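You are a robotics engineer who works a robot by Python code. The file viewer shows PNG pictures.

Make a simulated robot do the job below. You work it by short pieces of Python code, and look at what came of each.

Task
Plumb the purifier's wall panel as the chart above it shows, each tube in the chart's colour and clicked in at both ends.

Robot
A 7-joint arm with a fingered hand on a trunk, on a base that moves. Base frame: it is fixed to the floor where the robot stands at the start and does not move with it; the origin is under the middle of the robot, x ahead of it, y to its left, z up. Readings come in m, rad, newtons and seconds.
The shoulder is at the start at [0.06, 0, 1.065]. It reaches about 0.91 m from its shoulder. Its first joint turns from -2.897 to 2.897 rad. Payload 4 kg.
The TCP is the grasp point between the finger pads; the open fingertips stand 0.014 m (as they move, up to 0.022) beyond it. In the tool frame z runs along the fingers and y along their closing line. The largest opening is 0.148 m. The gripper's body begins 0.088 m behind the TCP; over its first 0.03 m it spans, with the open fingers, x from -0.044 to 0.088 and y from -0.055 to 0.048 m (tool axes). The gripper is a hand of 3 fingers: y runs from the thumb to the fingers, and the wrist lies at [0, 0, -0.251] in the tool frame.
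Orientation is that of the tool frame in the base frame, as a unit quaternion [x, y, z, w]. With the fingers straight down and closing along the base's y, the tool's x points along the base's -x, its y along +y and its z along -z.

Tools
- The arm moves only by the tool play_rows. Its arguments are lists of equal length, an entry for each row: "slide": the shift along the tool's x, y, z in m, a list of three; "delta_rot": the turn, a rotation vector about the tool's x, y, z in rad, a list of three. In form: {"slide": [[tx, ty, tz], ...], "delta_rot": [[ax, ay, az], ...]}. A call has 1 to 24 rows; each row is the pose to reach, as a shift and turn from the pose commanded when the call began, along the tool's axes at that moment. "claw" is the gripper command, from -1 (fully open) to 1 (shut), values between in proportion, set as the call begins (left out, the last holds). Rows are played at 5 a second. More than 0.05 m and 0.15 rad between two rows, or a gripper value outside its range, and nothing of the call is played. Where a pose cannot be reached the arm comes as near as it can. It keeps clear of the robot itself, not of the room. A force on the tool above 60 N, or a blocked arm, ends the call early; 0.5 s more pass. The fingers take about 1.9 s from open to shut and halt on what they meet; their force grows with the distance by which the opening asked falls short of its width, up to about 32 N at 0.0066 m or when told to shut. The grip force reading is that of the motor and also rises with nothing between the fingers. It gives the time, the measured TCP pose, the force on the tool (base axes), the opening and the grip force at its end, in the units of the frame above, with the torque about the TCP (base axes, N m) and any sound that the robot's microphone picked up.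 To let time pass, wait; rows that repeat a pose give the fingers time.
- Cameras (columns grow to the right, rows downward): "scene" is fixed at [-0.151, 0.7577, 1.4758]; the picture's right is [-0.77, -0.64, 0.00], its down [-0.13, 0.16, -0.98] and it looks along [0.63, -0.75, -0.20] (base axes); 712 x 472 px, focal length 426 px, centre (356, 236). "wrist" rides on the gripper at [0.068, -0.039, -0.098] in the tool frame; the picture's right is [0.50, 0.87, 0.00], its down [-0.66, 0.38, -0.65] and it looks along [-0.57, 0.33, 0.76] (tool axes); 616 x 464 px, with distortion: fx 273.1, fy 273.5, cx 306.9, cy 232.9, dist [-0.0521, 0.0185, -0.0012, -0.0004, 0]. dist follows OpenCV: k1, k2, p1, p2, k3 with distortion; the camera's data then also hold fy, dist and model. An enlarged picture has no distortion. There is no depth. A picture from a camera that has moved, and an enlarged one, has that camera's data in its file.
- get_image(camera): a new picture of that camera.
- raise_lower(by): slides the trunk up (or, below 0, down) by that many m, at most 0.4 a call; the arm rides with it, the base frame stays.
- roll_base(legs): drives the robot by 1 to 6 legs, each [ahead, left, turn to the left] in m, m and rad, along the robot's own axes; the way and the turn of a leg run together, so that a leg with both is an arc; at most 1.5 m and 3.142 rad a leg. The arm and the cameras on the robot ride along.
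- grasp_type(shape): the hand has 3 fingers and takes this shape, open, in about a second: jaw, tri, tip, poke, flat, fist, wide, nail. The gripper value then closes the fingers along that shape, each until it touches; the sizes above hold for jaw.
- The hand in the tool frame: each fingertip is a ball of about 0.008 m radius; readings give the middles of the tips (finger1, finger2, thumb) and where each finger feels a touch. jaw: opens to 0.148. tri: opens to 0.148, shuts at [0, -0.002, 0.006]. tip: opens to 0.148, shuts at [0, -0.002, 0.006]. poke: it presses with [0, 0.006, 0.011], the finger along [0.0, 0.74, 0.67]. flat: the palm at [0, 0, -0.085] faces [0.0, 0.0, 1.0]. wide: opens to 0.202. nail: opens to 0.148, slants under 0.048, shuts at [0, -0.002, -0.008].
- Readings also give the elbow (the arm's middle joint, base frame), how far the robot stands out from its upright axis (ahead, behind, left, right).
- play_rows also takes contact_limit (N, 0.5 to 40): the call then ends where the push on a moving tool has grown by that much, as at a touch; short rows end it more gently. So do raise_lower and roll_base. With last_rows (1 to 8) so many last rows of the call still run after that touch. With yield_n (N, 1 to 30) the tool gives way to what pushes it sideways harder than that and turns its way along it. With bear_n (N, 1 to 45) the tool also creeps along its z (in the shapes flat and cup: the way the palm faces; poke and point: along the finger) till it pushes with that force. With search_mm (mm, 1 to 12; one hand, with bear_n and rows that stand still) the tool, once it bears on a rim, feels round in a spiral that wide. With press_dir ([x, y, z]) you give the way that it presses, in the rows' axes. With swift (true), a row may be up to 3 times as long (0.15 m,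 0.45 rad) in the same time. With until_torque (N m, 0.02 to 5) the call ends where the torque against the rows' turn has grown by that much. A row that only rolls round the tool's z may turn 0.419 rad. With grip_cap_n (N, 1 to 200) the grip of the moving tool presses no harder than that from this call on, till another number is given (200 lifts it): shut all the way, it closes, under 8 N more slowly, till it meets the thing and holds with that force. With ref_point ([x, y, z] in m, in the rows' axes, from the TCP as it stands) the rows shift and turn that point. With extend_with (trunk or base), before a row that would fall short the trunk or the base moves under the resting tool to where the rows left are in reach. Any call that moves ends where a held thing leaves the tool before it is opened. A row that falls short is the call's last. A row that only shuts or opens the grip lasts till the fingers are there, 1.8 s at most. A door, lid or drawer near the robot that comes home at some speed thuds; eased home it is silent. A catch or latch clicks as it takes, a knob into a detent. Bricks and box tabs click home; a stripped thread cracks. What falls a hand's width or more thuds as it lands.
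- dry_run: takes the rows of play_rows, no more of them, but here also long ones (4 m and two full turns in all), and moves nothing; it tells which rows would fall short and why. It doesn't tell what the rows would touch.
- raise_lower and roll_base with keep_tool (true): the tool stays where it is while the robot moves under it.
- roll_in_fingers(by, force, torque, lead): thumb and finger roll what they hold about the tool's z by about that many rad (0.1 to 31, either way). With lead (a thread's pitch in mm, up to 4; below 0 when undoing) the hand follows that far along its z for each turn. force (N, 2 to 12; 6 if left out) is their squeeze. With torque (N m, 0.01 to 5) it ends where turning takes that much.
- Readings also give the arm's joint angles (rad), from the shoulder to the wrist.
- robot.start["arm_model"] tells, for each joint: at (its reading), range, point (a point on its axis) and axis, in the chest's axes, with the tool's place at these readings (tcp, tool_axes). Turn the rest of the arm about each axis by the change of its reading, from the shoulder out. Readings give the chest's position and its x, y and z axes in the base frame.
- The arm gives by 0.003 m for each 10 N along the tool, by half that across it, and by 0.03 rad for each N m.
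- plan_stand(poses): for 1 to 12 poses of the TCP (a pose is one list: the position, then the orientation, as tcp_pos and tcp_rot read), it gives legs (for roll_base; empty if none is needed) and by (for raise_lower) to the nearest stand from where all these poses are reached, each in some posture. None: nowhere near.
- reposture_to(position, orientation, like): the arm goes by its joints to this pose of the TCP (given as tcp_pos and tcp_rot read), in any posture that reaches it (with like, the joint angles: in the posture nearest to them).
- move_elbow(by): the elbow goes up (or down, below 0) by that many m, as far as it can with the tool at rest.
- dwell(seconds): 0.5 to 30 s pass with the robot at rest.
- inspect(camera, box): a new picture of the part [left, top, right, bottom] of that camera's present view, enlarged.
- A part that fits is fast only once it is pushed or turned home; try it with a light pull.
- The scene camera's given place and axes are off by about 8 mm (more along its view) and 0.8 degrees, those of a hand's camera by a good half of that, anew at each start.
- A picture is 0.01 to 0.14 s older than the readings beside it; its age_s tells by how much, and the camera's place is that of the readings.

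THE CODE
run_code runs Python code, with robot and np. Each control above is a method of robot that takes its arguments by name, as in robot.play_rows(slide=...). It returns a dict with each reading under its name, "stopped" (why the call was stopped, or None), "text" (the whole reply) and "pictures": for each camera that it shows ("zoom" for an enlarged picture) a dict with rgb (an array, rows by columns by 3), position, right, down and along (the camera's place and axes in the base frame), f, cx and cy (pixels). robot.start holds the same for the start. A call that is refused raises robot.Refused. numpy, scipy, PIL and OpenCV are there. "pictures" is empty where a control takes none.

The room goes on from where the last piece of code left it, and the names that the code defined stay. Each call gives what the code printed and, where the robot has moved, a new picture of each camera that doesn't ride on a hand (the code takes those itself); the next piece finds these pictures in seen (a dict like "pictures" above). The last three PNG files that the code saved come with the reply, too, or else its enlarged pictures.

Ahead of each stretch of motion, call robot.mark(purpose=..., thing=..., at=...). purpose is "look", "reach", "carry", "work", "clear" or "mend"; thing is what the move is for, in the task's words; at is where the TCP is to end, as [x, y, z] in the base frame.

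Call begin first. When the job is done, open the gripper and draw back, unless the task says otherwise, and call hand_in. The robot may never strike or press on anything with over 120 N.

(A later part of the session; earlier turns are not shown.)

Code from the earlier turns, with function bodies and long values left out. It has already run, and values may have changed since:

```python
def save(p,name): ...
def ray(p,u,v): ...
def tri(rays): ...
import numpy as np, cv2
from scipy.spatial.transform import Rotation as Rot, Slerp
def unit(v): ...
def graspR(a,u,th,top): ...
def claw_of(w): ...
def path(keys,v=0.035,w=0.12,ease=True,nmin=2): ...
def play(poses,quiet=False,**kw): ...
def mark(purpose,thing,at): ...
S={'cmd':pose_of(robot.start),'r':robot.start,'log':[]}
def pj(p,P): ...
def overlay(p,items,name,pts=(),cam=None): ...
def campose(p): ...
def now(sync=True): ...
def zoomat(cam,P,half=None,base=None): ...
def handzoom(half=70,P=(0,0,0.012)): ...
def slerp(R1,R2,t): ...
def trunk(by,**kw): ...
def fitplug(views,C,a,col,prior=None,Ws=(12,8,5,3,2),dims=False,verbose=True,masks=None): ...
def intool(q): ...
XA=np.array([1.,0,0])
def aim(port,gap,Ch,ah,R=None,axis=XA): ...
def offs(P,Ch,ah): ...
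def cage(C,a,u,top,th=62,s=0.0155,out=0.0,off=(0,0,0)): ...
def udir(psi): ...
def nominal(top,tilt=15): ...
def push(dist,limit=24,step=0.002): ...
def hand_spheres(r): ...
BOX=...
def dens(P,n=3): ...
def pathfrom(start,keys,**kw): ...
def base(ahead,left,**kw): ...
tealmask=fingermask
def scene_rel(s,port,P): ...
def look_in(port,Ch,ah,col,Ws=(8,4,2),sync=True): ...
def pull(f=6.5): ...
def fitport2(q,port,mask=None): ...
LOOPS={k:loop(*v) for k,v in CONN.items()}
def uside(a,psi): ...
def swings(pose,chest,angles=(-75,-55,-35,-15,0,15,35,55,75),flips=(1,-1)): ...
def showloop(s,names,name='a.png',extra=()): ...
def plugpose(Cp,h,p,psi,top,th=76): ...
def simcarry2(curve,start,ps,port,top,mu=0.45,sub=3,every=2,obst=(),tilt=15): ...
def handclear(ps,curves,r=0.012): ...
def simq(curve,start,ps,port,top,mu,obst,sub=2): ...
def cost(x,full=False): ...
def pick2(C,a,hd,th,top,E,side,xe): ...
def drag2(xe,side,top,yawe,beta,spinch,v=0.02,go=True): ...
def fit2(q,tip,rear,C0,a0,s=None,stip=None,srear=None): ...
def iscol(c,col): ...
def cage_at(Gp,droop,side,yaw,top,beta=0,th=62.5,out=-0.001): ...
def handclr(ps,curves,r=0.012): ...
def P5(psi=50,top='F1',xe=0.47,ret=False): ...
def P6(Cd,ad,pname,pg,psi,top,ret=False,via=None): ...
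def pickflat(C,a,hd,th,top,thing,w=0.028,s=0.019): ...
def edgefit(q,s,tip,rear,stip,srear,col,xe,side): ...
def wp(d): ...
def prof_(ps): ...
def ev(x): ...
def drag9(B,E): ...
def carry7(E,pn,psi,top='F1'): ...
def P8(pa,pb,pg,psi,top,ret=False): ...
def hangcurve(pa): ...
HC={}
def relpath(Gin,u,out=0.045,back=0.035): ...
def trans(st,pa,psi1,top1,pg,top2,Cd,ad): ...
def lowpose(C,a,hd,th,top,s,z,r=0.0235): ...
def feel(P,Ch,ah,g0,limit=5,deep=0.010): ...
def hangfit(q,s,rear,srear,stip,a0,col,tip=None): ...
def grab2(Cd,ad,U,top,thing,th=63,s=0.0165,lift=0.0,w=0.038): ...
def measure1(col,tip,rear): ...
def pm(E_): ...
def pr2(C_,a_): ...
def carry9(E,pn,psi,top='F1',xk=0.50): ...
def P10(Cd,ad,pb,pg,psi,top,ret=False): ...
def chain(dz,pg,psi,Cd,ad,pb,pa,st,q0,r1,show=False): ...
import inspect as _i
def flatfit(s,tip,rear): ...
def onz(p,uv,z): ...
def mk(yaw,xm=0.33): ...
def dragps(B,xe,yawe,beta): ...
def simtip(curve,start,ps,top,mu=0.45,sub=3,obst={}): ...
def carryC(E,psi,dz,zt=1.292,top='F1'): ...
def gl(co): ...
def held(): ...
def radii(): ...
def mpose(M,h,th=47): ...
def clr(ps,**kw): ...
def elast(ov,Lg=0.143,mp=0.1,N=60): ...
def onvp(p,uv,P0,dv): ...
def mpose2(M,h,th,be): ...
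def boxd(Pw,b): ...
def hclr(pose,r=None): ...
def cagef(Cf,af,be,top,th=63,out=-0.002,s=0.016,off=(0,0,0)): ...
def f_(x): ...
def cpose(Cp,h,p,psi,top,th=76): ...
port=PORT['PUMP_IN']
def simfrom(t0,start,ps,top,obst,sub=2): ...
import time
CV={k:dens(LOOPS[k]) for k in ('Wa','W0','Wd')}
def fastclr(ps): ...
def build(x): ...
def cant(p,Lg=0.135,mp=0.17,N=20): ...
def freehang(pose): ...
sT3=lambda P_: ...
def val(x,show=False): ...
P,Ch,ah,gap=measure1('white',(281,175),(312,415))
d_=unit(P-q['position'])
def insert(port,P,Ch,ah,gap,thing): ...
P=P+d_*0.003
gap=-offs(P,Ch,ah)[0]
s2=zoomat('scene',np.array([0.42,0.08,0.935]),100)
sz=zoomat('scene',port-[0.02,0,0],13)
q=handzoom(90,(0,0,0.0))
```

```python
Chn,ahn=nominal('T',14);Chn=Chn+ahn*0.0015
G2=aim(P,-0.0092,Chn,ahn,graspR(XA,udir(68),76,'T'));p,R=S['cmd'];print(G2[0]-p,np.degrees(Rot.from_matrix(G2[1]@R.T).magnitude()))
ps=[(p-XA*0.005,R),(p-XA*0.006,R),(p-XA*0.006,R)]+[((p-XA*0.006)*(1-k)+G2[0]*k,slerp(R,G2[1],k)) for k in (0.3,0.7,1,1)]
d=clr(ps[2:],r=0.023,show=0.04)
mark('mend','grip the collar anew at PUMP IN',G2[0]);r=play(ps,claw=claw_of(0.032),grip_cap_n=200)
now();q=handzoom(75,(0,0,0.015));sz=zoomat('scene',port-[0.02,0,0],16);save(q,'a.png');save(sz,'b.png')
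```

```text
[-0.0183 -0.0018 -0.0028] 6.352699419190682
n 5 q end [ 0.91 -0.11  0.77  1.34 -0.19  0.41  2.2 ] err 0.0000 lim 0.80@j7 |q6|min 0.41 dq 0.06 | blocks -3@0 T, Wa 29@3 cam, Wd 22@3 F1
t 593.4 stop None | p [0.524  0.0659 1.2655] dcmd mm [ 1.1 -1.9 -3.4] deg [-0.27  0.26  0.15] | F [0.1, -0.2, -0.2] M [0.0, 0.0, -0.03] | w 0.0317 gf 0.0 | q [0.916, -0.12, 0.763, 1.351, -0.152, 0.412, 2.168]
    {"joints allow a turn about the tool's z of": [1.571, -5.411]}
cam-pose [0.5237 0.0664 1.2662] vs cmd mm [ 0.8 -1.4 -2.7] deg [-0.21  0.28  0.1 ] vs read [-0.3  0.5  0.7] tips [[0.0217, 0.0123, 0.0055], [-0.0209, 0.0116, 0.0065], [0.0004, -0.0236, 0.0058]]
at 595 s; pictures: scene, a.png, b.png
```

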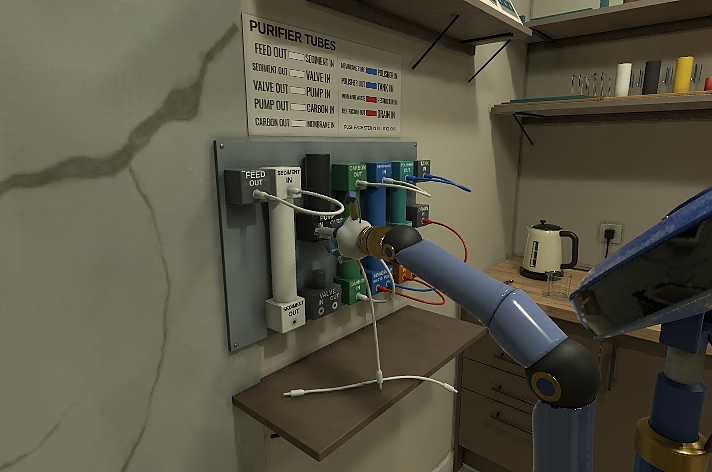

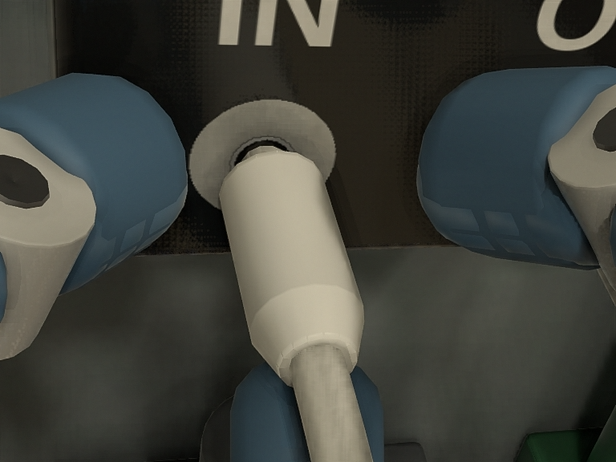

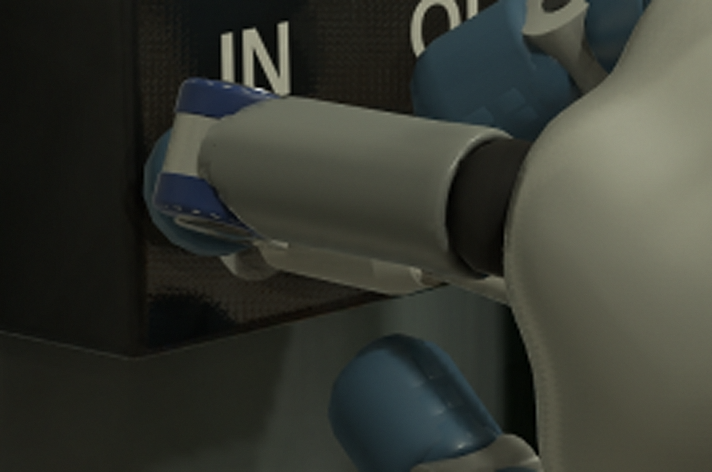

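```python
P2=fitport2(q,port)
C0_=P2-XA*0.007;C,a=fit2(q,pj(q,C0_+XA*0.0152)[0],(319,358),C0_,XA);print(C,a)
C2,a2,_=fitplug([q],C,a,'white',masks=[tealmask(q,2)],Ws=(6,4,3,2),prior=lambda C_,a_:list(((C_+a_*(P2[0]+0.003-C_[0])/a_[0])-P2)[1:]/0.0005));overlay(q,[(C2,a2)],'a.png')
print('face-port',np.round((C2-P2)*1e3,1),'axis',np.round(np.degrees(a2[1:]),1))
overlay(intool(scene_rel(sz,port,P2)),[(campose(S['w'])[1].T@(C2-campose(S['w'])[0]),campose(S['w'])[1].T@a2)],'b.png')
p,R=campose(S['w']);Ct,at_=R.T@(C2-p),R.T@a2;k=(0.0055-Ct[2])/at_[2];print('plug at the fingertip plane (tool xy mm)',np.round((Ct+at_*k)[:2]*1e3,1),'s',round(-k*1e3,1),'axis',np.round(at_,3))
```

```text
port [0.5487 0.0673 1.2675] R [9.45   3.3992] n [56, 30] res 0.2
   vs table mm [-1.8  0.1  0.9]
[0.5425 0.0672 1.2678] [ 0.9985 -0.0054 -0.055 ]
C [0.5449 0.0668 1.2662] a [0.9998 0.0109 0.0167] n [178] med res [0.48]
face-port [-3.9 -0.5 -1.2] axis [0.6 1. ]
plug at the fingertip plane (tool xy mm) [-0.2 -1.5] s 15.5 axis [ 0.017 -0.258  0.966]
at 595 s; pictures: a.png, b.png
```

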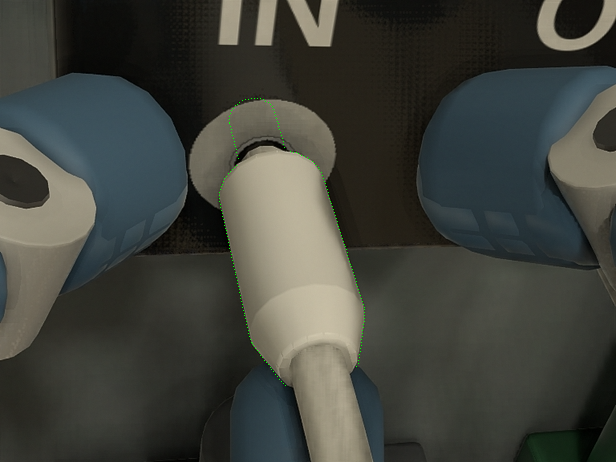

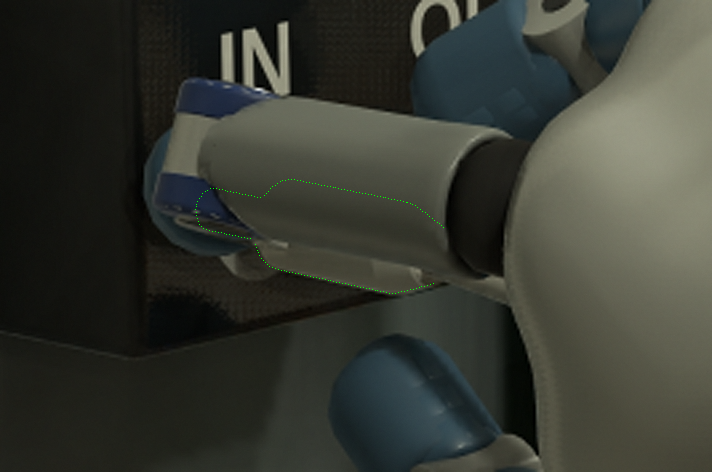

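```python
p,R=S['cmd'];r=play([(p-XA*0.0005,R)]*4,claw=1,grip_cap_n=21);print(radii())
now(False);q=handzoom(75,(0,0,0.015));save(q,'a.png')
F=np.array(r['mean force']);rr=radii()
if rr.min()>8.5 and rr.max()<15.5 and np.linalg.norm(F)<8:
    p,R=S['cmd'];dist=0.0135;n=7;lat=np.array([0,F[1],F[2]])*0.00022
    mark('work','press the white stem home in PUMP IN',p+XA*0.006)
    r=play([(p+XA*dist*k+lat*min(1,3*k),R) for k in np.linspace(1/n,1,n)],contact_limit=22);print(radii())
    ok='snap' in str(r.get('heard'))
    if ok: r=pull(5.5)
    now(False);q=handzoom(75,(0,0,0.015));sz=zoomat('scene',port-[0.02,0,0],16);save(q,'b.png');save(sz,'c.png');print(ok)
```

```text
t 599.8 stop None | p [0.5237 0.0661 1.2652] dcmd mm [ 0.5 -0.3 -1. ] deg [-0.07  0.09 -0.08] | F [1.7, 2.2, -0.1] M [-0.04, -0.02, -0.01] | w 0.0083 gf 14.8 | q [0.911, -0.122, 0.756, 1.353, -0.14, 0.412, 2.157]
    {'mean force': [0.69, 0.5, 0.31], 'touch': [[0.0048, 0.0011, 0.0046], [-0.0067, 0.0032, 0.0046], [0.0002, -0.0087, 0.007]], "joints allow a turn about the tool's z of": [1.571, -5.411]}
[10.6 11.9 13.1]
cam-pose [0.5235 0.0664 1.266 ] vs cmd mm [ 0.3 -0.  -0.2] deg [0.   0.03 0.11] vs read [-0.2  0.3  0.8] tips [[0.0095, 0.0047, 0.0047], [-0.0101, 0.0063, 0.006], [0.0, -0.0131, 0.0054]]
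t 601.6 stop None | p [0.5307 0.0663 1.267 ] dcmd mm [-6.  -0.2  0.7] deg [-0.07  0.12 -0.24] | F [-17.1, 2.4, -0.5] M [0.0, 0.07, 0.02] | w 0.0088 gf 21.0 | q [0.944, -0.084, 0.831, 1.318, -0.255, 0.426, 2.243]
    {'touch': [[0.0046, 0.0039, 0.0038], [-0.0054, 0.0055, 0.0048], [0.0003, -0.0056, 0.0055]], "joints allow a turn about the tool's z of": [1.571, -5.236], 'heard': 'snap'}
[11.4 12.7 11.2]
t 603.0 stop None | p [0.5288 0.0649 1.2663] dcmd mm [ 5.  -1.6  0. ] deg [ 0.02 -0.04  0.13] | F [10.6, -0.6, 1.5] M [0.01, -0.09, 0.05] | w 0.0084 gf 21.0 | q [0.92, -0.113, 0.775, 1.346, -0.168, 0.408, 2.178]
    {'mean force': [10.4, 1.22, 1.33], 'touch': [[0.0047, 0.0027, 0.0045], [-0.0066, 0.0029, 0.0055], [0.0001, -0.0077, 0.0071]], "joints allow a turn about the tool's z of": [1.571, -5.411]}
   moved back mm 1.9
cam-pose [0.5286 0.0681 1.2653] vs cmd mm [ 4.8  1.6 -1. ] deg [ 0.01 -0.01  0.18] vs read [-0.2  3.2 -1. ] tips [[0.008, 0.0048, 0.0055], [-0.0085, 0.0065, 0.0063], [-0.0003, -0.012, 0.0055]]
True
at 603 s; pictures: scene, a.png, b.png, c.png
```

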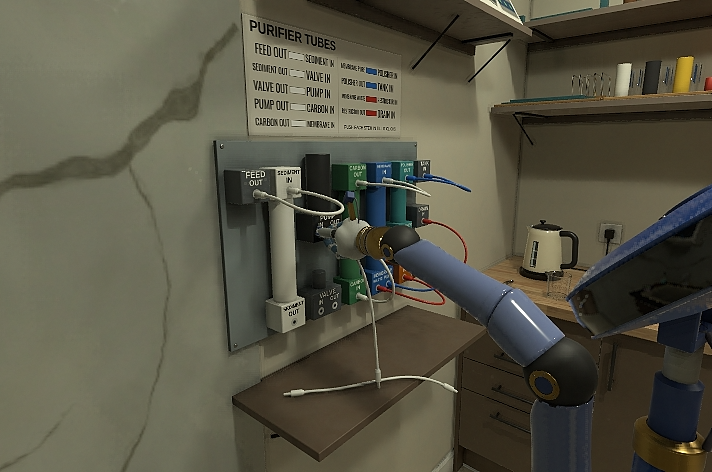

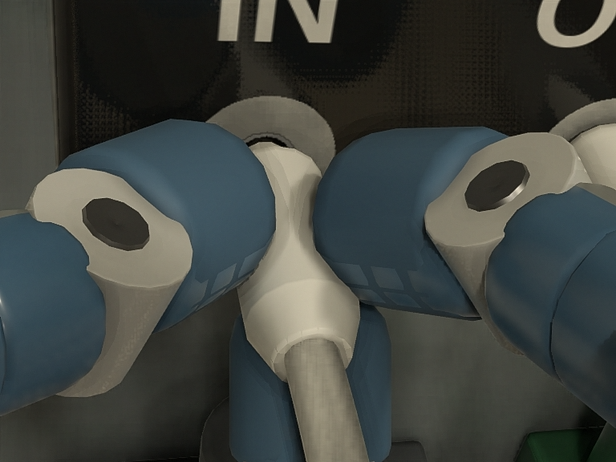

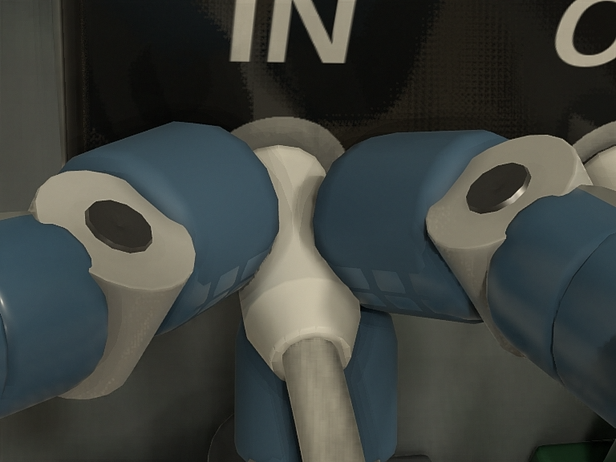

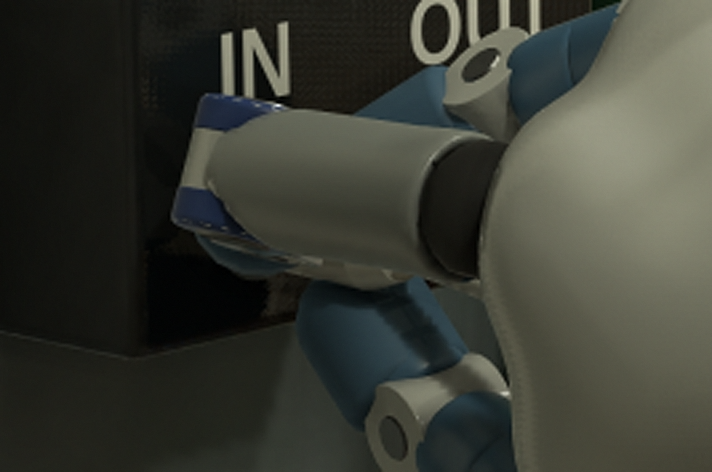

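```python
Cd,ad=np.array([0.3853,0.069,0.9391]),unit([-0.072,0,-0.997])
sz=zoomat('scene',Cd+[0,0,0.01],22)
C2,a2,_=fitplug([sz],Cd,ad,'white',Ws=(4,4,4,3,2),prior=lambda C_,a_:[(C_[2]-0.9391)/0.001,(a_[1])/0.05]);overlay(sz,[(C2,a2),],'a.png');save(sz,'b.png')
st=S['cmd'];q0=np.array(S['r']['joint angles']);ch0=np.array(S['r']['chest position']);print(st[0],ch0)
for dz in (0,-0.07,-0.14):
    for pg_,psi_ in ((145,150),(145,165),(145,180)):
        p10=P10(Cd,ad,'VALVE_OUT',pg_,psi_,'T');qq=swings(p10[0],ch0+[0,0,dz],angles=(-15,),flips=(1,));qq=[x_[1] for x_ in qq if abs(x_[1][0])<1.6][0]
        print(dz,pg_,psi_,end=' ');clr(p10,r=0.013,q=qq,chest=ch0+[0,0,dz],show=0.05)
```

```text
C [0.3842 0.0705 0.9391] a [-0.047  -0.0006 -0.9989] n [11] med res [0.09]
[0.5238 0.0665 1.2663] [-0.0845  0.1313  0.8207]
0 145 150 n 18 q end [-1.6  -0.92 -1.24  2.15 -2.81  0.86  2.45] err 0.0000 lim 0.05@j5 |q6|min 0.48 dq 0.40 | shelf 21@1 T, blocks 3@17 T, Wd 25@15 F2
0 145 165 n 18 q end [-1.68 -1.17 -1.16  2.15 -2.81  0.86  1.92] err 0.0001 lim 0.05@j5 |q6|min 0.50 dq 0.39 | shelf 21@1 T, blocks 3@17 T, Wd 19@15 F2
0 145 180 n 18 q end [-1.68 -1.25 -1.14  2.14 -2.81  0.77  1.58] err 0.0001 lim 0.05@j5 |q6|min 0.51 dq 0.37 | shelf 21@1 T, blocks 3@17 T, Wd 15@14 F2
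-0.07 145 150 n 18 q end [-1.47 -0.69 -1.16  1.99 -2.67  0.66  2.54] err 0.0001 lim 0.20@j5 |q6|min 0.45 dq 0.41 | shelf 21@1 T, blocks 3@17 T, Wd 25@15 F2
-0.07 145 165 n 18 q end [-1.53 -0.82 -1.15  2.   -2.71  0.65  2.17] err 0.0001 lim 0.15@j5 |q6|min 0.47 dq 0.40 | shelf 21@1 T, blocks 3@17 T, Wd 19@15 F2
-0.07 145 180 n 18 q end [-1.56 -0.93 -1.13  1.99 -2.71  0.6   1.8 ] err 0.0001 lim 0.15@j5 |q6|min 0.47 dq 0.38 | shelf 21@1 T, blocks 3@17 T, Wd 15@14 F2
-0.14 145 150 n 18 q end [ 0.7  -0.13  0.41  1.8   2.68  0.36 -2.08] err 0.0001 lim 0.18@j5 |q6|min 0.23 dq 0.87 | shelf 21@1 T, blocks 3@17 T, Wd 25@15 F2
-0.14 145 165 n 18 q end [ 0.45 -0.11  0.15  1.8   2.57  0.43 -2.27] err 0.0001 lim 0.26@j6 |q6|min 0.23 dq 0.76 | shelf 21@1 T, blocks 3@17 T, Wd 19@15 F2
-0.14 145 180 n 18 q end [ 0.28 -0.09 -0.05  1.8   2.42  0.5  -2.41] err 0.0000 lim 0.26@j6 |q6|min 0.27 dq 0.62 | shelf 21@1 T, blocks 3@17 T, Wd 15@14 F2
at 603 s; pictures: a.png, b.png
```

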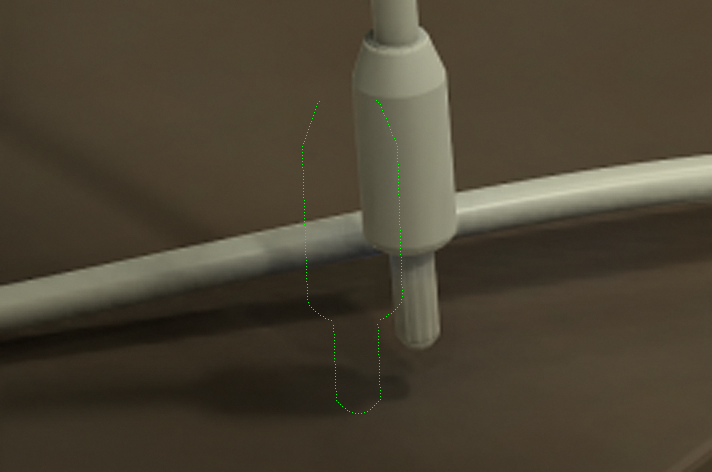

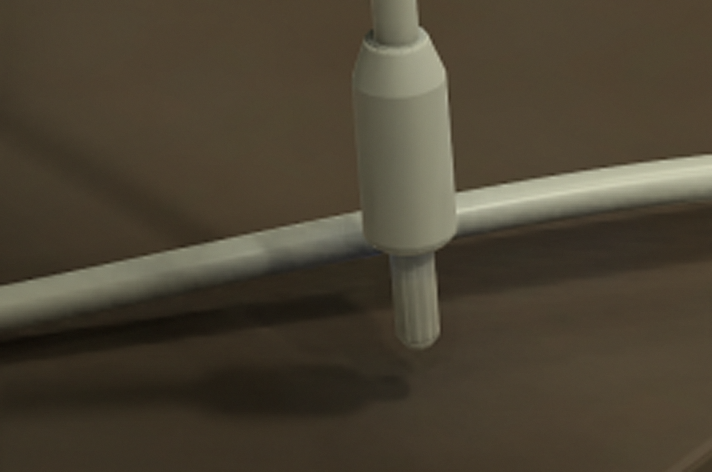

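```python
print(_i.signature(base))
for dy in (0.07,0.11,0.15):
  for dz in (0,-0.06):
    for pg_,psi_ in ((145,160),):
        chn=ch0+[0,dy,dz];p10=P10(Cd,ad,'VALVE_OUT',pg_,psi_,'T')
        for sw in (-20,0,15):
            qq=[x_[1] for x_ in swings(p10[0],chn,angles=(sw,),flips=(1,)) if abs(x_[1][0])<1.6]
            if qq: print(dy,dz,sw,np.round(qq[0],1),end=' ');clr(p10,r=0.013,q=qq[0],chest=chn,show=0.02)
```

```text
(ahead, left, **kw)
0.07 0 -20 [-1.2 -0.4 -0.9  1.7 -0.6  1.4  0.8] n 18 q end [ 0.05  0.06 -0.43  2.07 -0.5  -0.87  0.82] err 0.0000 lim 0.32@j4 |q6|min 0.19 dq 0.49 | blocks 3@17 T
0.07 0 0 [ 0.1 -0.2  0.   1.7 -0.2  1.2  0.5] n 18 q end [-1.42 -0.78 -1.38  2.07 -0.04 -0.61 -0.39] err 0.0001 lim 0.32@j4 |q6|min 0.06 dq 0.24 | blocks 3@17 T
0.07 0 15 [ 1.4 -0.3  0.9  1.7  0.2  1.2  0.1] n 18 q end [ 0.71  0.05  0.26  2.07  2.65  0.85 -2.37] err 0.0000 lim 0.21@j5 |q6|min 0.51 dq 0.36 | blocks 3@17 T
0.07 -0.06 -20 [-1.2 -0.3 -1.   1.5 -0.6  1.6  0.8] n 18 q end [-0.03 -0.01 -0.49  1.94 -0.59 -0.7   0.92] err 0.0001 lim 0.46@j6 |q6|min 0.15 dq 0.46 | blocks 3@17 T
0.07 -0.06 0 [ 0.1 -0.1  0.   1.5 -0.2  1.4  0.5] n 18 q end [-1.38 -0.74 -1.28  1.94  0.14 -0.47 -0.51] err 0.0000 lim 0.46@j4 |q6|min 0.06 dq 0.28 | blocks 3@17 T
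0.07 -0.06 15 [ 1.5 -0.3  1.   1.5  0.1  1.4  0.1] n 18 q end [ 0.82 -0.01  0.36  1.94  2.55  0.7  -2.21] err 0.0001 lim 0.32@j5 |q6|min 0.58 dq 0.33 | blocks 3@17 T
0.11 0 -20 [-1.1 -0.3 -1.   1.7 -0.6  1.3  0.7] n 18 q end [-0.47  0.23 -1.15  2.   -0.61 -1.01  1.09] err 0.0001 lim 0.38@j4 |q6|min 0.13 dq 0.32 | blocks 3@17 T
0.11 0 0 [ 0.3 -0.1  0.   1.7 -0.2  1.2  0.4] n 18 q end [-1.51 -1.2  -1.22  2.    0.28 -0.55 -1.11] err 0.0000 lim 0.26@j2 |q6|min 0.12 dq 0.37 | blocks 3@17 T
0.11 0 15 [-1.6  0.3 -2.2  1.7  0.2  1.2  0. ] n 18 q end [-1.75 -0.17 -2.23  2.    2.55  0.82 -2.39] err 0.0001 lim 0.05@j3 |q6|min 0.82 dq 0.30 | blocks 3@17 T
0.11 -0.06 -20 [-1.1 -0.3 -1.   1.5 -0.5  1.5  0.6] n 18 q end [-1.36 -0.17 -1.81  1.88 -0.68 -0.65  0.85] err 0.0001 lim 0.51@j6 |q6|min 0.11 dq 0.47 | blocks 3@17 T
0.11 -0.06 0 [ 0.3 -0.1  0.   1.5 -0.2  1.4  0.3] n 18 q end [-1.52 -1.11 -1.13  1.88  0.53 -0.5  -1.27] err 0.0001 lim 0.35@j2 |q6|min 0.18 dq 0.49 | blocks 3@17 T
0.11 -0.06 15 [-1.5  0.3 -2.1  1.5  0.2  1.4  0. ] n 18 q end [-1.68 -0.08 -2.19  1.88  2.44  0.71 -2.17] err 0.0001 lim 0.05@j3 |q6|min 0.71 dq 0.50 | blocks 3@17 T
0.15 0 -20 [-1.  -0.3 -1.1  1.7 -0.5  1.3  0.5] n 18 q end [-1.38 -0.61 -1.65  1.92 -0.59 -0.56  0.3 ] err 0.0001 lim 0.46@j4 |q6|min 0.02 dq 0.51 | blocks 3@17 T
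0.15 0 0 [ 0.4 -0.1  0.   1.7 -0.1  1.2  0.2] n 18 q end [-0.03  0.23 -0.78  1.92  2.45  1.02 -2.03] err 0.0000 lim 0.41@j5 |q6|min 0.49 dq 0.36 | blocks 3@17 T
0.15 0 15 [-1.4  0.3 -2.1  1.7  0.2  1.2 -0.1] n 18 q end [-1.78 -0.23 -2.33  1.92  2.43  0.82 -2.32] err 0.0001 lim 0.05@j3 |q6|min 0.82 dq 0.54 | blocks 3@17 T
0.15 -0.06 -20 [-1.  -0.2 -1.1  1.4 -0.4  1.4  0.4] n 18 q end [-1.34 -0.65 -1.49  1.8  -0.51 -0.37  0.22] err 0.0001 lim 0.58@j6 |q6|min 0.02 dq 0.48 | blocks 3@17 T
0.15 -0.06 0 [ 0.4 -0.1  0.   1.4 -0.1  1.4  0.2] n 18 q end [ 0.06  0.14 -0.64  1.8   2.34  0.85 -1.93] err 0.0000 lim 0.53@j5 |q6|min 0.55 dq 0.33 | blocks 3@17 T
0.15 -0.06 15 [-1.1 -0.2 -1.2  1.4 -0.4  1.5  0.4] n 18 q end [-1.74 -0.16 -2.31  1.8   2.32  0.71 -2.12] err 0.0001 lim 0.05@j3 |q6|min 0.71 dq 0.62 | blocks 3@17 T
at 603 s; pictures: none, as the robot has not moved
```

```python
pg=145;U=uside(ad,pg);pre=cage(Cd,ad,U,'T',th=63,out=0.036,off=(0,0,0.012));W1=(pre[0]+U*0.02+[0,0,0.068],pre[1])
CVh=dict(CV);CVh['hang']=dens(HC['PUMP_IN']);H23,R23,L23=hand_spheres(0.026)
def fc(ps,curves,H_,R_,boxes=('blocks','feed','shelf'),skip0=0):
    o={k:9 for k in list(curves)+list(boxes)};al=[]
    for a_,b_ in zip(ps[skip0:-1],ps[skip0+1:]): al+=[a_,((a_[0]+b_[0])/2,slerp(a_[1],b_[1],0.5))]
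    for p,R in al+[ps[-1]]:
        Pw=p+H_@R.T
        for k,c_ in curves.items(): o[k]=min(o[k],float((np.linalg.norm(Pw[:,None]-c_[None],axis=2).min(1)-R_).min()-0.0035))
        for k in boxes: o[k]=min(o[k],float((boxd(Pw,BOX[k])-R_).min()))
    return o
p,R=st;rel=[(p+XA*0.004,R),(p+XA*0.004,R),(p+XA*0.002,R)]
def bex(x):
    return pathfrom(rel[-1],[(p+x[0:3],R),(p+x[3:6],slerp(R,W1[1],x[6])),(W1[0]+x[7:10],slerp(R,W1[1],x[10])),W1],v=0.036,w=0.125)
def vex(x):
    ps=bex(x);o=fc(ps,CVh,H23,R23,skip0=1);v=np.minimum(np.array(list(o.values())),0.03);ln_=sum(np.linalg.norm(a_[0]-b_[0]) for a_,b_ in zip(ps[:-1],ps[1:]))
    return -np.log(np.exp(-v/0.003).sum())*0.003-0.02*ln_,o,ps
def opt(f,x0,sg,T=25,seed=0):
    rg=np.random.default_rng(seed);bx=np.array(x0,float);bv=f(bx);t_=time.time()
    while time.time()-t_<T:
        x=bx+np.array(sg)*rg.normal(size=len(bx))*(rg.random(len(bx))<0.35)*rg.choice([0.3,1]);v=f(x)
        if v[0]>bv[0]: bx,bv=x,v
    return bx,bv
bx_,bv=opt(vex,[-0.03,0.035,0.005,-0.11,0.07,-0.04,0.2,0,0.02,0.06,0.85],[.01,.01,.008,.015,.015,.015,.06,.015,.015,.015,.06])
print(np.round(bx_,3),{k:round(v*1e3) for k,v in bv[1].items()});ex=bv[2];print(len(ex));print(np.round([p_ for p_,_ in ex],3)[::2])
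clr(rel+ex,r=0.026,extra={'hang':HC['PUMP_IN']},show=0.04)
```

```text
Traceback (most recent call last):
  File "code303", line 20, in opt
    x=bx+np.array(sg)*rg.normal(size=len(bx))*(rg.random(len(bx))<0.35)*rg.choice([0.3,1]);v=f(x)
                                                                                             ~^^^
  File "code303", line 15, in vex
    ps=bex(x);o=fc(ps,CVh,H23,R23,skip0=1);v=np.minimum(np.array(list(o.values())),0.03);ln_=sum(np.linalg.norm(a_[0]-b_[0]) for a_,b_ in zip(ps[:-1],ps[1:]))
  File "code303", line 13, in bex
    return pathfrom(rel[-1],[(p+x[0:3],R),(p+x[3:6],slerp(R,W1[1],x[6])),(W1[0]+x[7:10],slerp(R,W1[1],x[10])),W1],v=0.036,w=0.125)
                                                    ~~~~~^^^^^^^^^^^^^^
  File "code30", line 10, in slerp
    def slerp(R1,R2,t): return Slerp([0,1],Rot.from_matrix([R1,R2]))(t).as_matrix()
                               ~~~~~~~~~~~~~~~~~~~~~~~~~~~~~~~~~~~~~^^^
ValueError: Interpolation times must be within the range [0, 1], both inclusive.
at 603 s; pictures: none, as the robot has not moved
```

```python
def slerp(R1,R2,t): return R1@Rot.from_rotvec(Rot.from_matrix(R1.T@R2).as_rotvec()*float(np.clip(t,0,1))).as_matrix()
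bx_,bv=opt(vex,[-0.03,0.035,0.005,-0.11,0.07,-0.04,0.2,0,0.02,0.06,0.85],[.01,.01,.008,.015,.015,.015,.06,.015,.015,.015,.06])
print(np.round(bx_,3),{k:round(v*1e3) for k,v in bv[1].items()});ex=bv[2];print(len(ex));print(np.round([p_ for p_,_ in ex],3)[::2])
clr(rel+ex,r=0.026,extra={'hang':HC['PUMP_IN']},show=0.04)
```

```text
[-0.038  0.041  0.017 -0.118  0.068 -0.029  0.028  0.019 -0.003  0.032  0.747] {'Wa': 17, 'W0': 124, 'Wd': 56, 'hang': 17, 'blocks': 45, 'feed': 83, 'shelf': 101}
20
[[0.513 0.079 1.271]
 [0.455 0.118 1.265]
 [0.411 0.127 1.224]
 [0.394 0.123 1.191]
 [0.384 0.118 1.162]
 [0.376 0.113 1.135]
 [0.367 0.108 1.108]
 [0.358 0.104 1.084]
 [0.349 0.102 1.062]
 [0.341 0.102 1.045]]
n 23 q end [ 0.07 -0.16  0.16  1.48 -0.27  1.52  0.67] err 0.0001 lim 0.49@j6 |q6|min 0.41 dq 0.14 | blocks 3@0 T, Wa 17@4 cam, Wd 19@2 F1, hang -5@2 F2
at 603 s; pictures: none, as the robot has not moved
```

```python
mark('clear','let go of the plug and draw back',ex[4][0]);r=play(rel+ex,claw=claw_of(0.042),grip_cap_n=200)
print(np.linalg.norm(np.array(r['tcp_pos'])-ex[-1][0]))
if not r['stopped'] and np.linalg.norm(np.array(r['tcp_pos'])-ex[-1][0])<0.01:
    mark('reach','free end of the white tube',pre[0]);base(0,0.15,keep_tool=True);print(S['r']['chest position'],S['cmd'][0])
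    now();sz=zoomat('scene',Cd+[0,0,0.01],35);save(sz,'a.png')
```

```text
t 608.4 stop None | p [0.3402 0.1025 1.0435] dcmd mm [1.1 0.1 1.1] deg [ 0.2  -0.2   0.03] | F [0.9, -0.2, 0.6] M [0.0, -0.03, -0.02] | w 0.0423 gf 0.0 | q [-0.065, -0.15, 0.052, 1.473, -0.288, 1.527, 0.688]
    {"joints allow a turn about the tool's z of": [2.269, -3.665]}
0.0015076978775214107
t 612.0 stop None | p [0.3411 0.102  1.0429] dcmd mm [0. 0. 0.] deg [0. 0. 0.] | F [-0.2, -0.2, -0.5] M [0.02, -0.01, -0.01] | w 0.0423 gf 0.0 | q [0.099, -0.096, -0.244, 1.417, -0.161, 1.428, 0.246]
   base [-0.0843, 0.2844, -0.005] chest [-0.0863, 0.2827, 0.8196]
[-0.0863, 0.2827, 0.8196] [0.3411 0.102  1.0429]
cam-pose [0.3397 0.1013 1.0431] vs cmd mm [-1.4 -0.7  0.2] deg [ 0.06 -0.03 -0.06] vs read [-1.4 -0.7  0.2] tips [[0.0258, 0.0152, 0.0066], [-0.0251, 0.0141, 0.0062], [0.0003, -0.0282, 0.0062]]
at 612 s; pictures: scene, a.png
```

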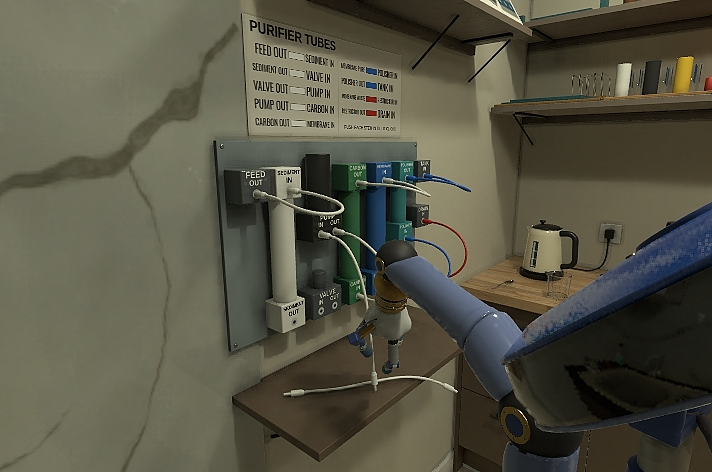

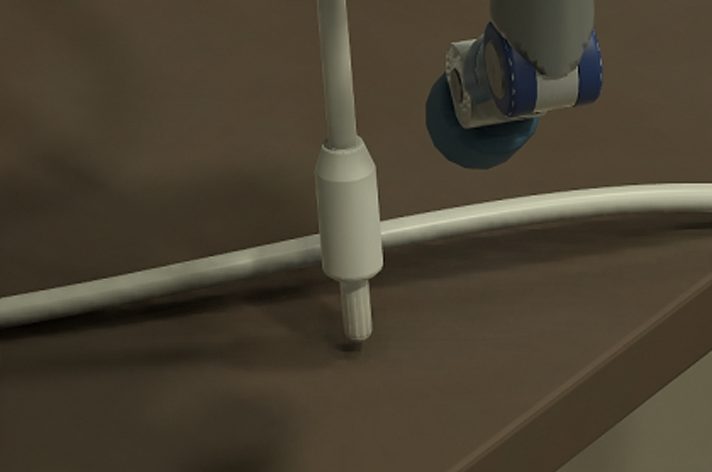

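```python
trunk(-0.06)
r=play(path([pre],v=0.012),claw=claw_of(0.036))
now();q=zoomat('wrist',Cd-ad*0.007,70);s=zoomat('scene',Cd+[0,0,0.01],30);save(q,'a.png');save(s,'b.png')
```

```text
t 613.3 stop None | p [0.3413 0.1012 0.9835] dcmd mm [ 1.6 -0.1  0.4] deg [-0.06  0.03  0.06] | F [-0.1, -0.5, 0.4] M [-0.02, 0.02, 0.0] | w 0.0423 gf 0.1 | q [0.101, -0.096, -0.243, 1.415, -0.161, 1.428, 0.246]
t 614.2 stop None | p [0.3561 0.0918 0.9729] dcmd mm [ 0.6  0.8 -0.4] deg [ 0.24 -0.23 -0.22] | F [-0.4, -0.3, 0.6] M [0.05, -0.02, 0.02] | w 0.0353 gf 0.1 | q [0.112, -0.051, -0.258, 1.403, -0.141, 1.395, 0.227]
    {"joints allow a turn about the tool's z of": [2.793, -3.142]}
cam-pose [0.3547 0.0927 0.9743] vs cmd mm [-0.7  1.7  1.1] deg [ 0.31 -0.23 -0.38] vs read [-1.4  0.9  1.4] tips [[0.0205, 0.0127, 0.0064], [-0.021, 0.013, 0.0058], [0.0005, -0.0248, 0.0063]]
at 614 s; pictures: scene, a.png, b.png
```

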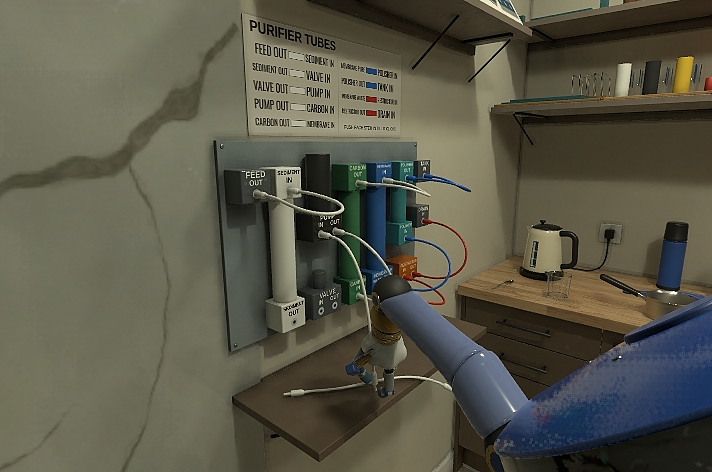

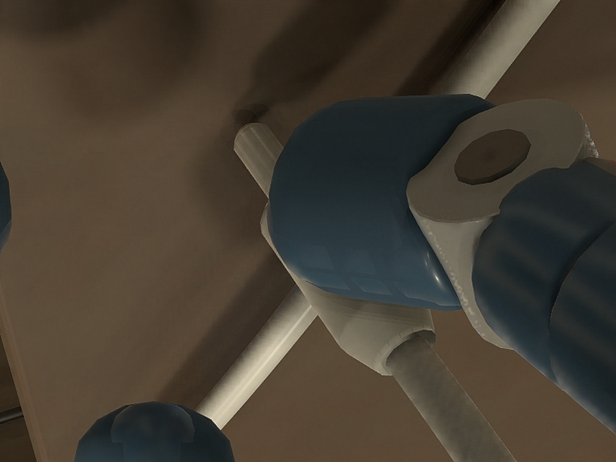

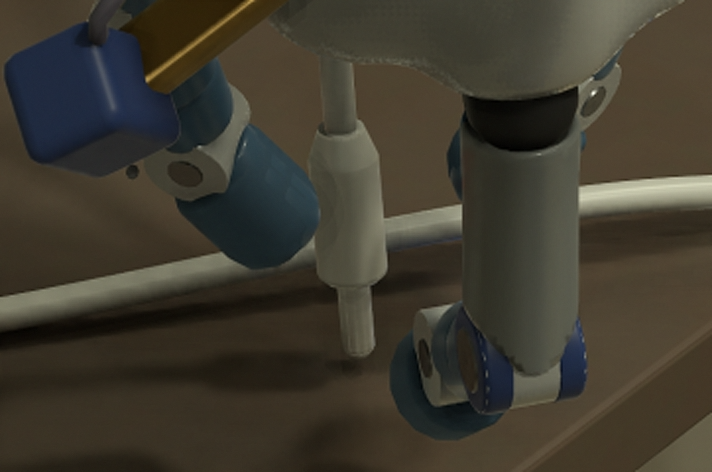

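```python
C2,a2=hangfit(q,s,(409,350),(341,134),(358,346),ad,'white',tip=(252,139))
sc=np.array([(0,312),(100,296),(200,276),(300,254),(420,228),(600,200),(712,192)],float);scd=np.c_[np.interp(np.linspace(0,6,300),range(7),sc[:,0]),np.interp(np.linspace(0,6,300),range(7),sc[:,1])]
pts=[]
for uv in ((530,10),(475,80),(297,308),(217,412)):
    best=min(((float(np.max(tri([ray(q,*uv),ray(s,*w_)])[1])),tuple(w_)) for w_ in scd));X_=tri([ray(q,*uv),ray(s,*best[1])])[0];pts.append(X_);print(np.round(X_,4),round(best[0]*1e3,1))
T3n=dens(np.array(pts),8)
for s_ in (0.0165,0.018):
    g=cage(C2,a2,uside(a2,pg),'T',th=63,s=s_,out=-0.001)
    for r_ in (0.024,0.013):
        H_,R_,L_=hand_spheres(r_);Pw=g[0]+H_@g[1].T;print(s_,r_,round(float((np.linalg.norm(Pw[:,None]-T3n[None],axis=2).min(1)-R_).min()-0.0032)*1e3,1))
```

```text
rear [0.3925 0.0645 0.9668] [0.0002867405796357017, 0.00028674057963579537]
[0.3885 0.066  0.9387] [-0.0978 -0.0145 -0.9951]
C [0.3881 0.0662 0.9389] a [-0.1114  0.0103 -0.9937] n [105, 136] med res [0.45, 0.46]
[0.43   0.079  0.9258] 0.1
[0.4219 0.0692 0.9272] 0.1
[0.3904 0.0364 0.9351] 0.0
[0.3762 0.0087 0.9328] 0.0
0.0165 0.024 14.6
0.0165 0.013 15.8
0.018 0.024 16.0
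0.018 0.013 17.0
at 614 s; pictures: a.png, b.png
```

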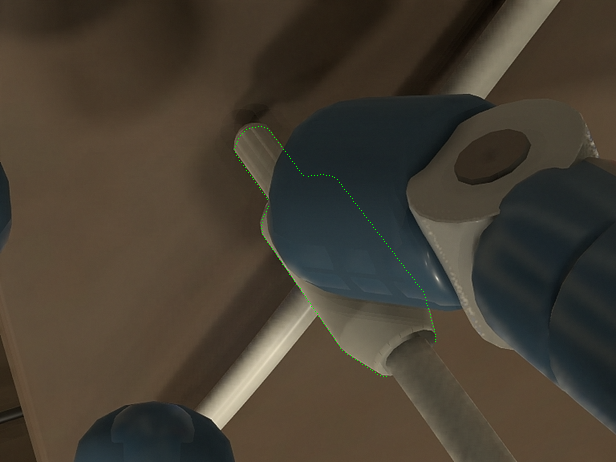

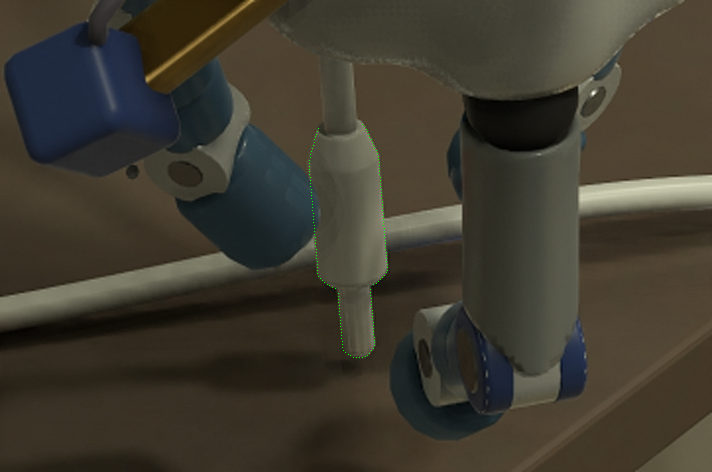

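```python
Cd,ad=C2,a2;U=uside(ad,pg);TH=66
g=cage(Cd,ad,U,'T',th=TH,s=0.0165,out=-0.001);ps=path([cage(Cd,ad,U,'T',th=TH,s=0.0165,out=0.02,off=(0,0,0.004)),g],v=0.012)
hang_=HC['PUMP_IN']+(Cd-[0.3853,0.067,0.9391])*np.linspace(0,1,len(HC['PUMP_IN']))[:,None]
print(handclr([g],{'hang':hang_[:-3],'Wd':LOOPS['Wd']},0.024))
mark('reach','free end of the white tube',g[0]);r=play(ps,claw=claw_of(0.036))
def centring(Cf,af):
    now();q=handzoom(75)
    C2,a2,_=fitplug([q],Cf,af,'white',masks=[tealmask(q,2)],Ws=(10,7,5,3,2),prior=lambda C_,a_:list((C_-Cf)/0.0015)+list((a_-af)/0.03));overlay(q,[(C2,a2)],'a.png')
    p,R=campose(S['w']);Ct,at_=R.T@(C2-p),R.T@a2;k=(0.0055-Ct[2])/at_[2];print('plug at the fingertip plane (tool xy mm)',np.round((Ct+at_*k)[:2]*1e3,1),'s',round(-k*1e3,1),'axis',np.round(at_,3));return C2,a2
C2,a2=centring(Cd,ad)
```

```text
{'hang': '12 body', 'Wd': '91 body'}
t 615.7 stop None | p [0.3915 0.0648 0.9584] dcmd mm [ 1.9 -1.7 -1.5] deg [-0.55  0.4   0.27] | F [-1.1, 0.4, 1.1] M [-0.02, 0.03, 0.0] | w 0.0354 gf 0.0 | q [0.168, 0.154, -0.3, 1.196, -0.058, 1.489, 0.117]
    {"joints allow a turn about the tool's z of": [2.967, -3.142]}
cam-pose [0.3911 0.0661 0.9594] vs cmd mm [ 1.5 -0.5 -0.5] deg [-0.47  0.31  0.17] vs read [-0.4  1.3  1. ] tips [[0.0222, 0.0133, 0.0053], [-0.0222, 0.0126, 0.0056], [-0.0004, -0.0256, 0.0064]]
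C [0.3881 0.0669 0.9383] a [-0.0985  0.01   -0.9951] n [9] med res [0.93]
plug at the fingertip plane (tool xy mm) [ 0.1 -3.6] s 14.8 axis [ 0.017 -0.397  0.918]
at 616 s; pictures: scene, a.png
```

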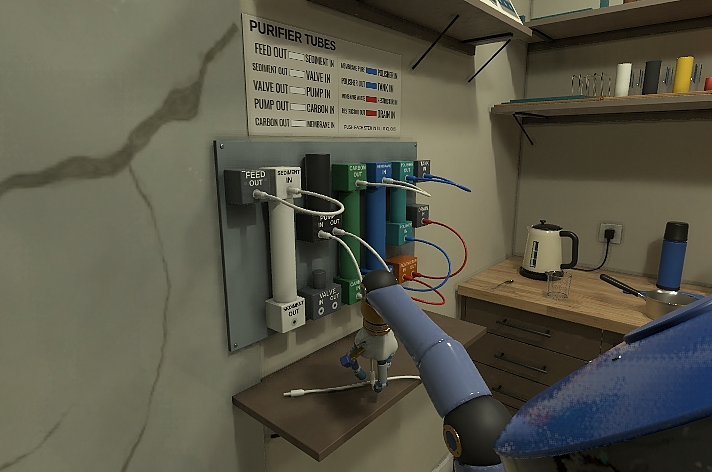

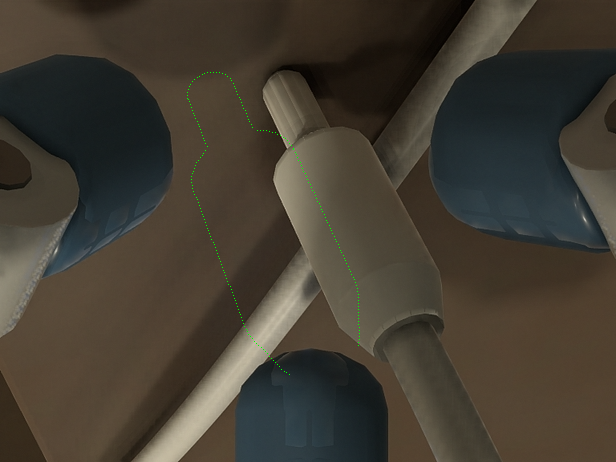

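```python
now(False);q=handzoom(75);s=zoomat('scene',Cd+[0,0,0.12],55);save(s,'b.png')
C,a=fit2(q,(283,88),(408,335),Cd+[0.005,-0.003,0],ad);print(C,a)
C2,a2=centring(C,a);print((C2-Cd)*1e3)
```

```text
cam-pose [0.3911 0.0661 0.9594] vs cmd mm [0. 0. 0.] deg [0. 0. 0.] vs read [-0.4  1.3  1. ] tips [[0.0222, 0.0133, 0.0053], [-0.0222, 0.0126, 0.0056], [-0.0004, -0.0256, 0.0064]]
[0.398  0.0646 0.9379] [-0.107  -0.0187 -0.9941]
cam-pose [0.3911 0.0661 0.9594] vs cmd mm [0. 0. 0.] deg [0. 0. 0.] vs read [-0.4  1.3  1. ] tips [[0.0222, 0.0133, 0.0053], [-0.0222, 0.0126, 0.0056], [-0.0004, -0.0256, 0.0064]]
C [0.3982 0.0637 0.9372] a [-0.109   0.0002 -0.994 ] n [130] med res [0.27]
plug at the fingertip plane (tool xy mm) [3.4 7.6] s 19.3 axis [ 0.003 -0.4    0.917]
[10.1167 -2.4732 -1.6616]
at 616 s; pictures: b.png, a.png
```

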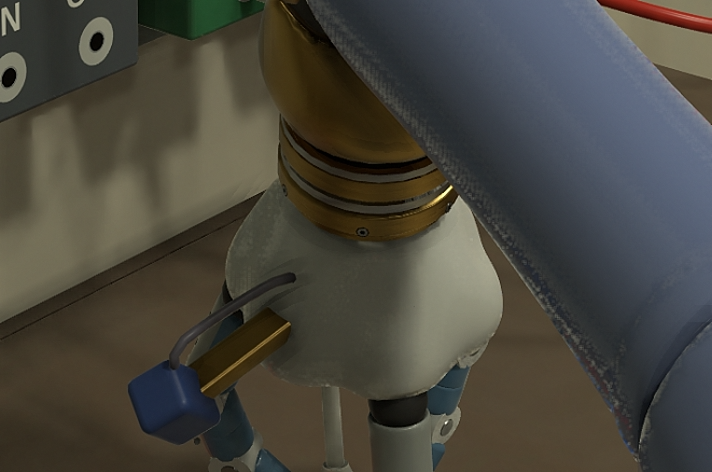

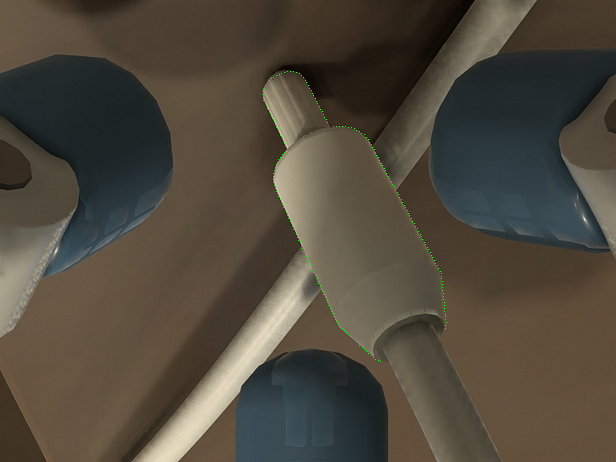

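```python
g=cage(Cd,ad,U,'T',th=61,s=0.0165,out=-0.0015);p,R=S['cmd']
r=play([((p+g[0])/2,slerp(R,g[1],0.5)),g,g])
now(False);q=handzoom(75);save(q,'b.png')
C2,a2=centring(Cd+[0.001,0,0],ad);print((C2-Cd)*1e3)
```

```text
t 616.8 stop None | p [0.3891 0.066  0.9588] dcmd mm [-0.6 -0.5 -0.9] deg [0.38 0.07 0.47] | F [-0.3, 0.1, -0.1] M [0.02, 0.0, -0.02] | w 0.0354 gf 0.1 | q [0.148, 0.073, -0.291, 1.314, -0.087, 1.365, 0.141]
    {"joints allow a turn about the tool's z of": [2.793, -3.142]}
cam-pose [0.3886 0.0656 0.959 ] vs cmd mm [-1.1 -0.9 -0.7] deg [0.37 0.12 0.35] vs read [-0.5 -0.4  0.2] tips [[0.0222, 0.0133, 0.0053], [-0.0222, 0.0126, 0.0056], [-0.0004, -0.0256, 0.0064]]
cam-pose [0.3886 0.0655 0.959 ] vs cmd mm [-1.  -1.  -0.7] deg [0.37 0.13 0.34] vs read [-0.5 -0.5  0.2] tips [[0.0222, 0.0133, 0.0053], [-0.0222, 0.0126, 0.0056], [-0.0004, -0.0256, 0.0064]]
C [0.3888 0.0656 0.9391] a [-0.1366  0.0018 -0.9906] n [33] med res [0.58]
plug at the fingertip plane (tool xy mm) [ 1.5 -0.5] s 14.7 axis [-0.025 -0.494  0.869]
[ 0.647  -0.5937  0.2576]
at 617 s; pictures: scene, b.png, a.png
```

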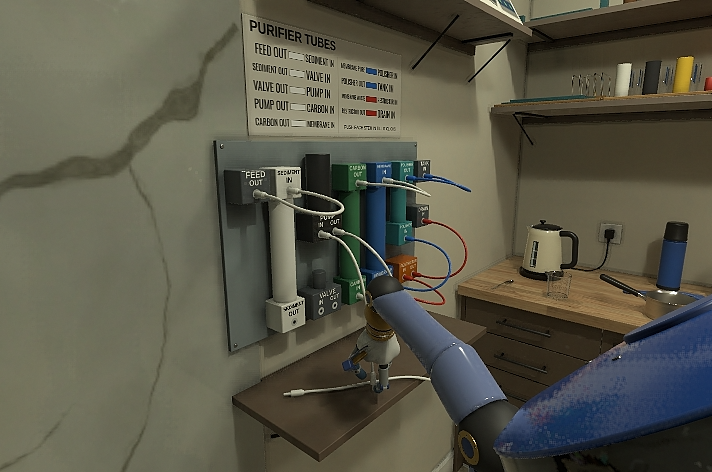

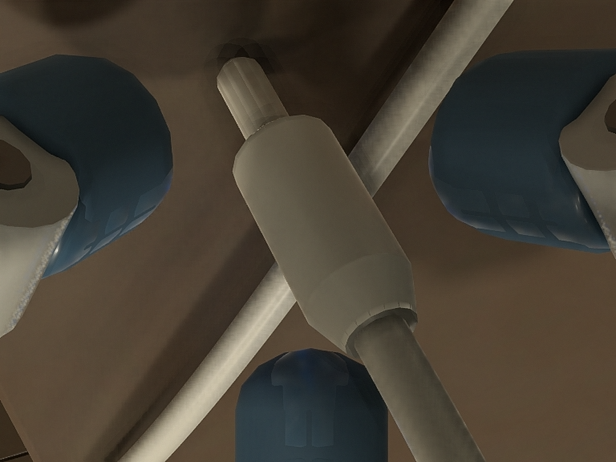

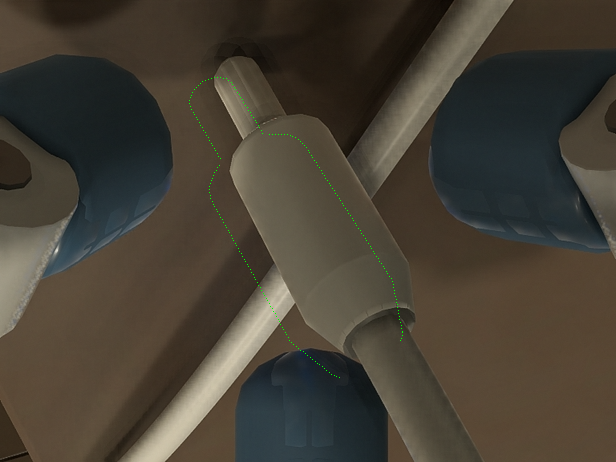

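```python
now(False);q=handzoom(75);save(q,'b.png')
C,a=fit2(q,(235,76),(380,332),Cd+[0.002,0,0],ad);C2,a2=centring(C,a);print((C2-Cd)*1e3)
```

```text
cam-pose [0.3886 0.0655 0.959 ] vs cmd mm [0. 0. 0.] deg [0. 0. 0.] vs read [-0.5 -0.5  0.2] tips [[0.0222, 0.0133, 0.0053], [-0.0222, 0.0126, 0.0056], [-0.0004, -0.0256, 0.0064]]
cam-pose [0.3886 0.0655 0.959 ] vs cmd mm [0. 0. 0.] deg [0. 0. 0.] vs read [-0.5 -0.5  0.2] tips [[0.0222, 0.0133, 0.0053], [-0.0222, 0.0126, 0.0056], [-0.0004, -0.0256, 0.0064]]
C [0.3919 0.0671 0.9383] a [-0.094  -0.0038 -0.9956] n [133] med res [0.15]
plug at the fingertip plane (tool xy mm) [4.3 0.9] s 15.8 axis [-0.005 -0.461  0.888]
[ 3.7471  0.9797 -0.5387]
at 617 s; pictures: b.png, a.png
```

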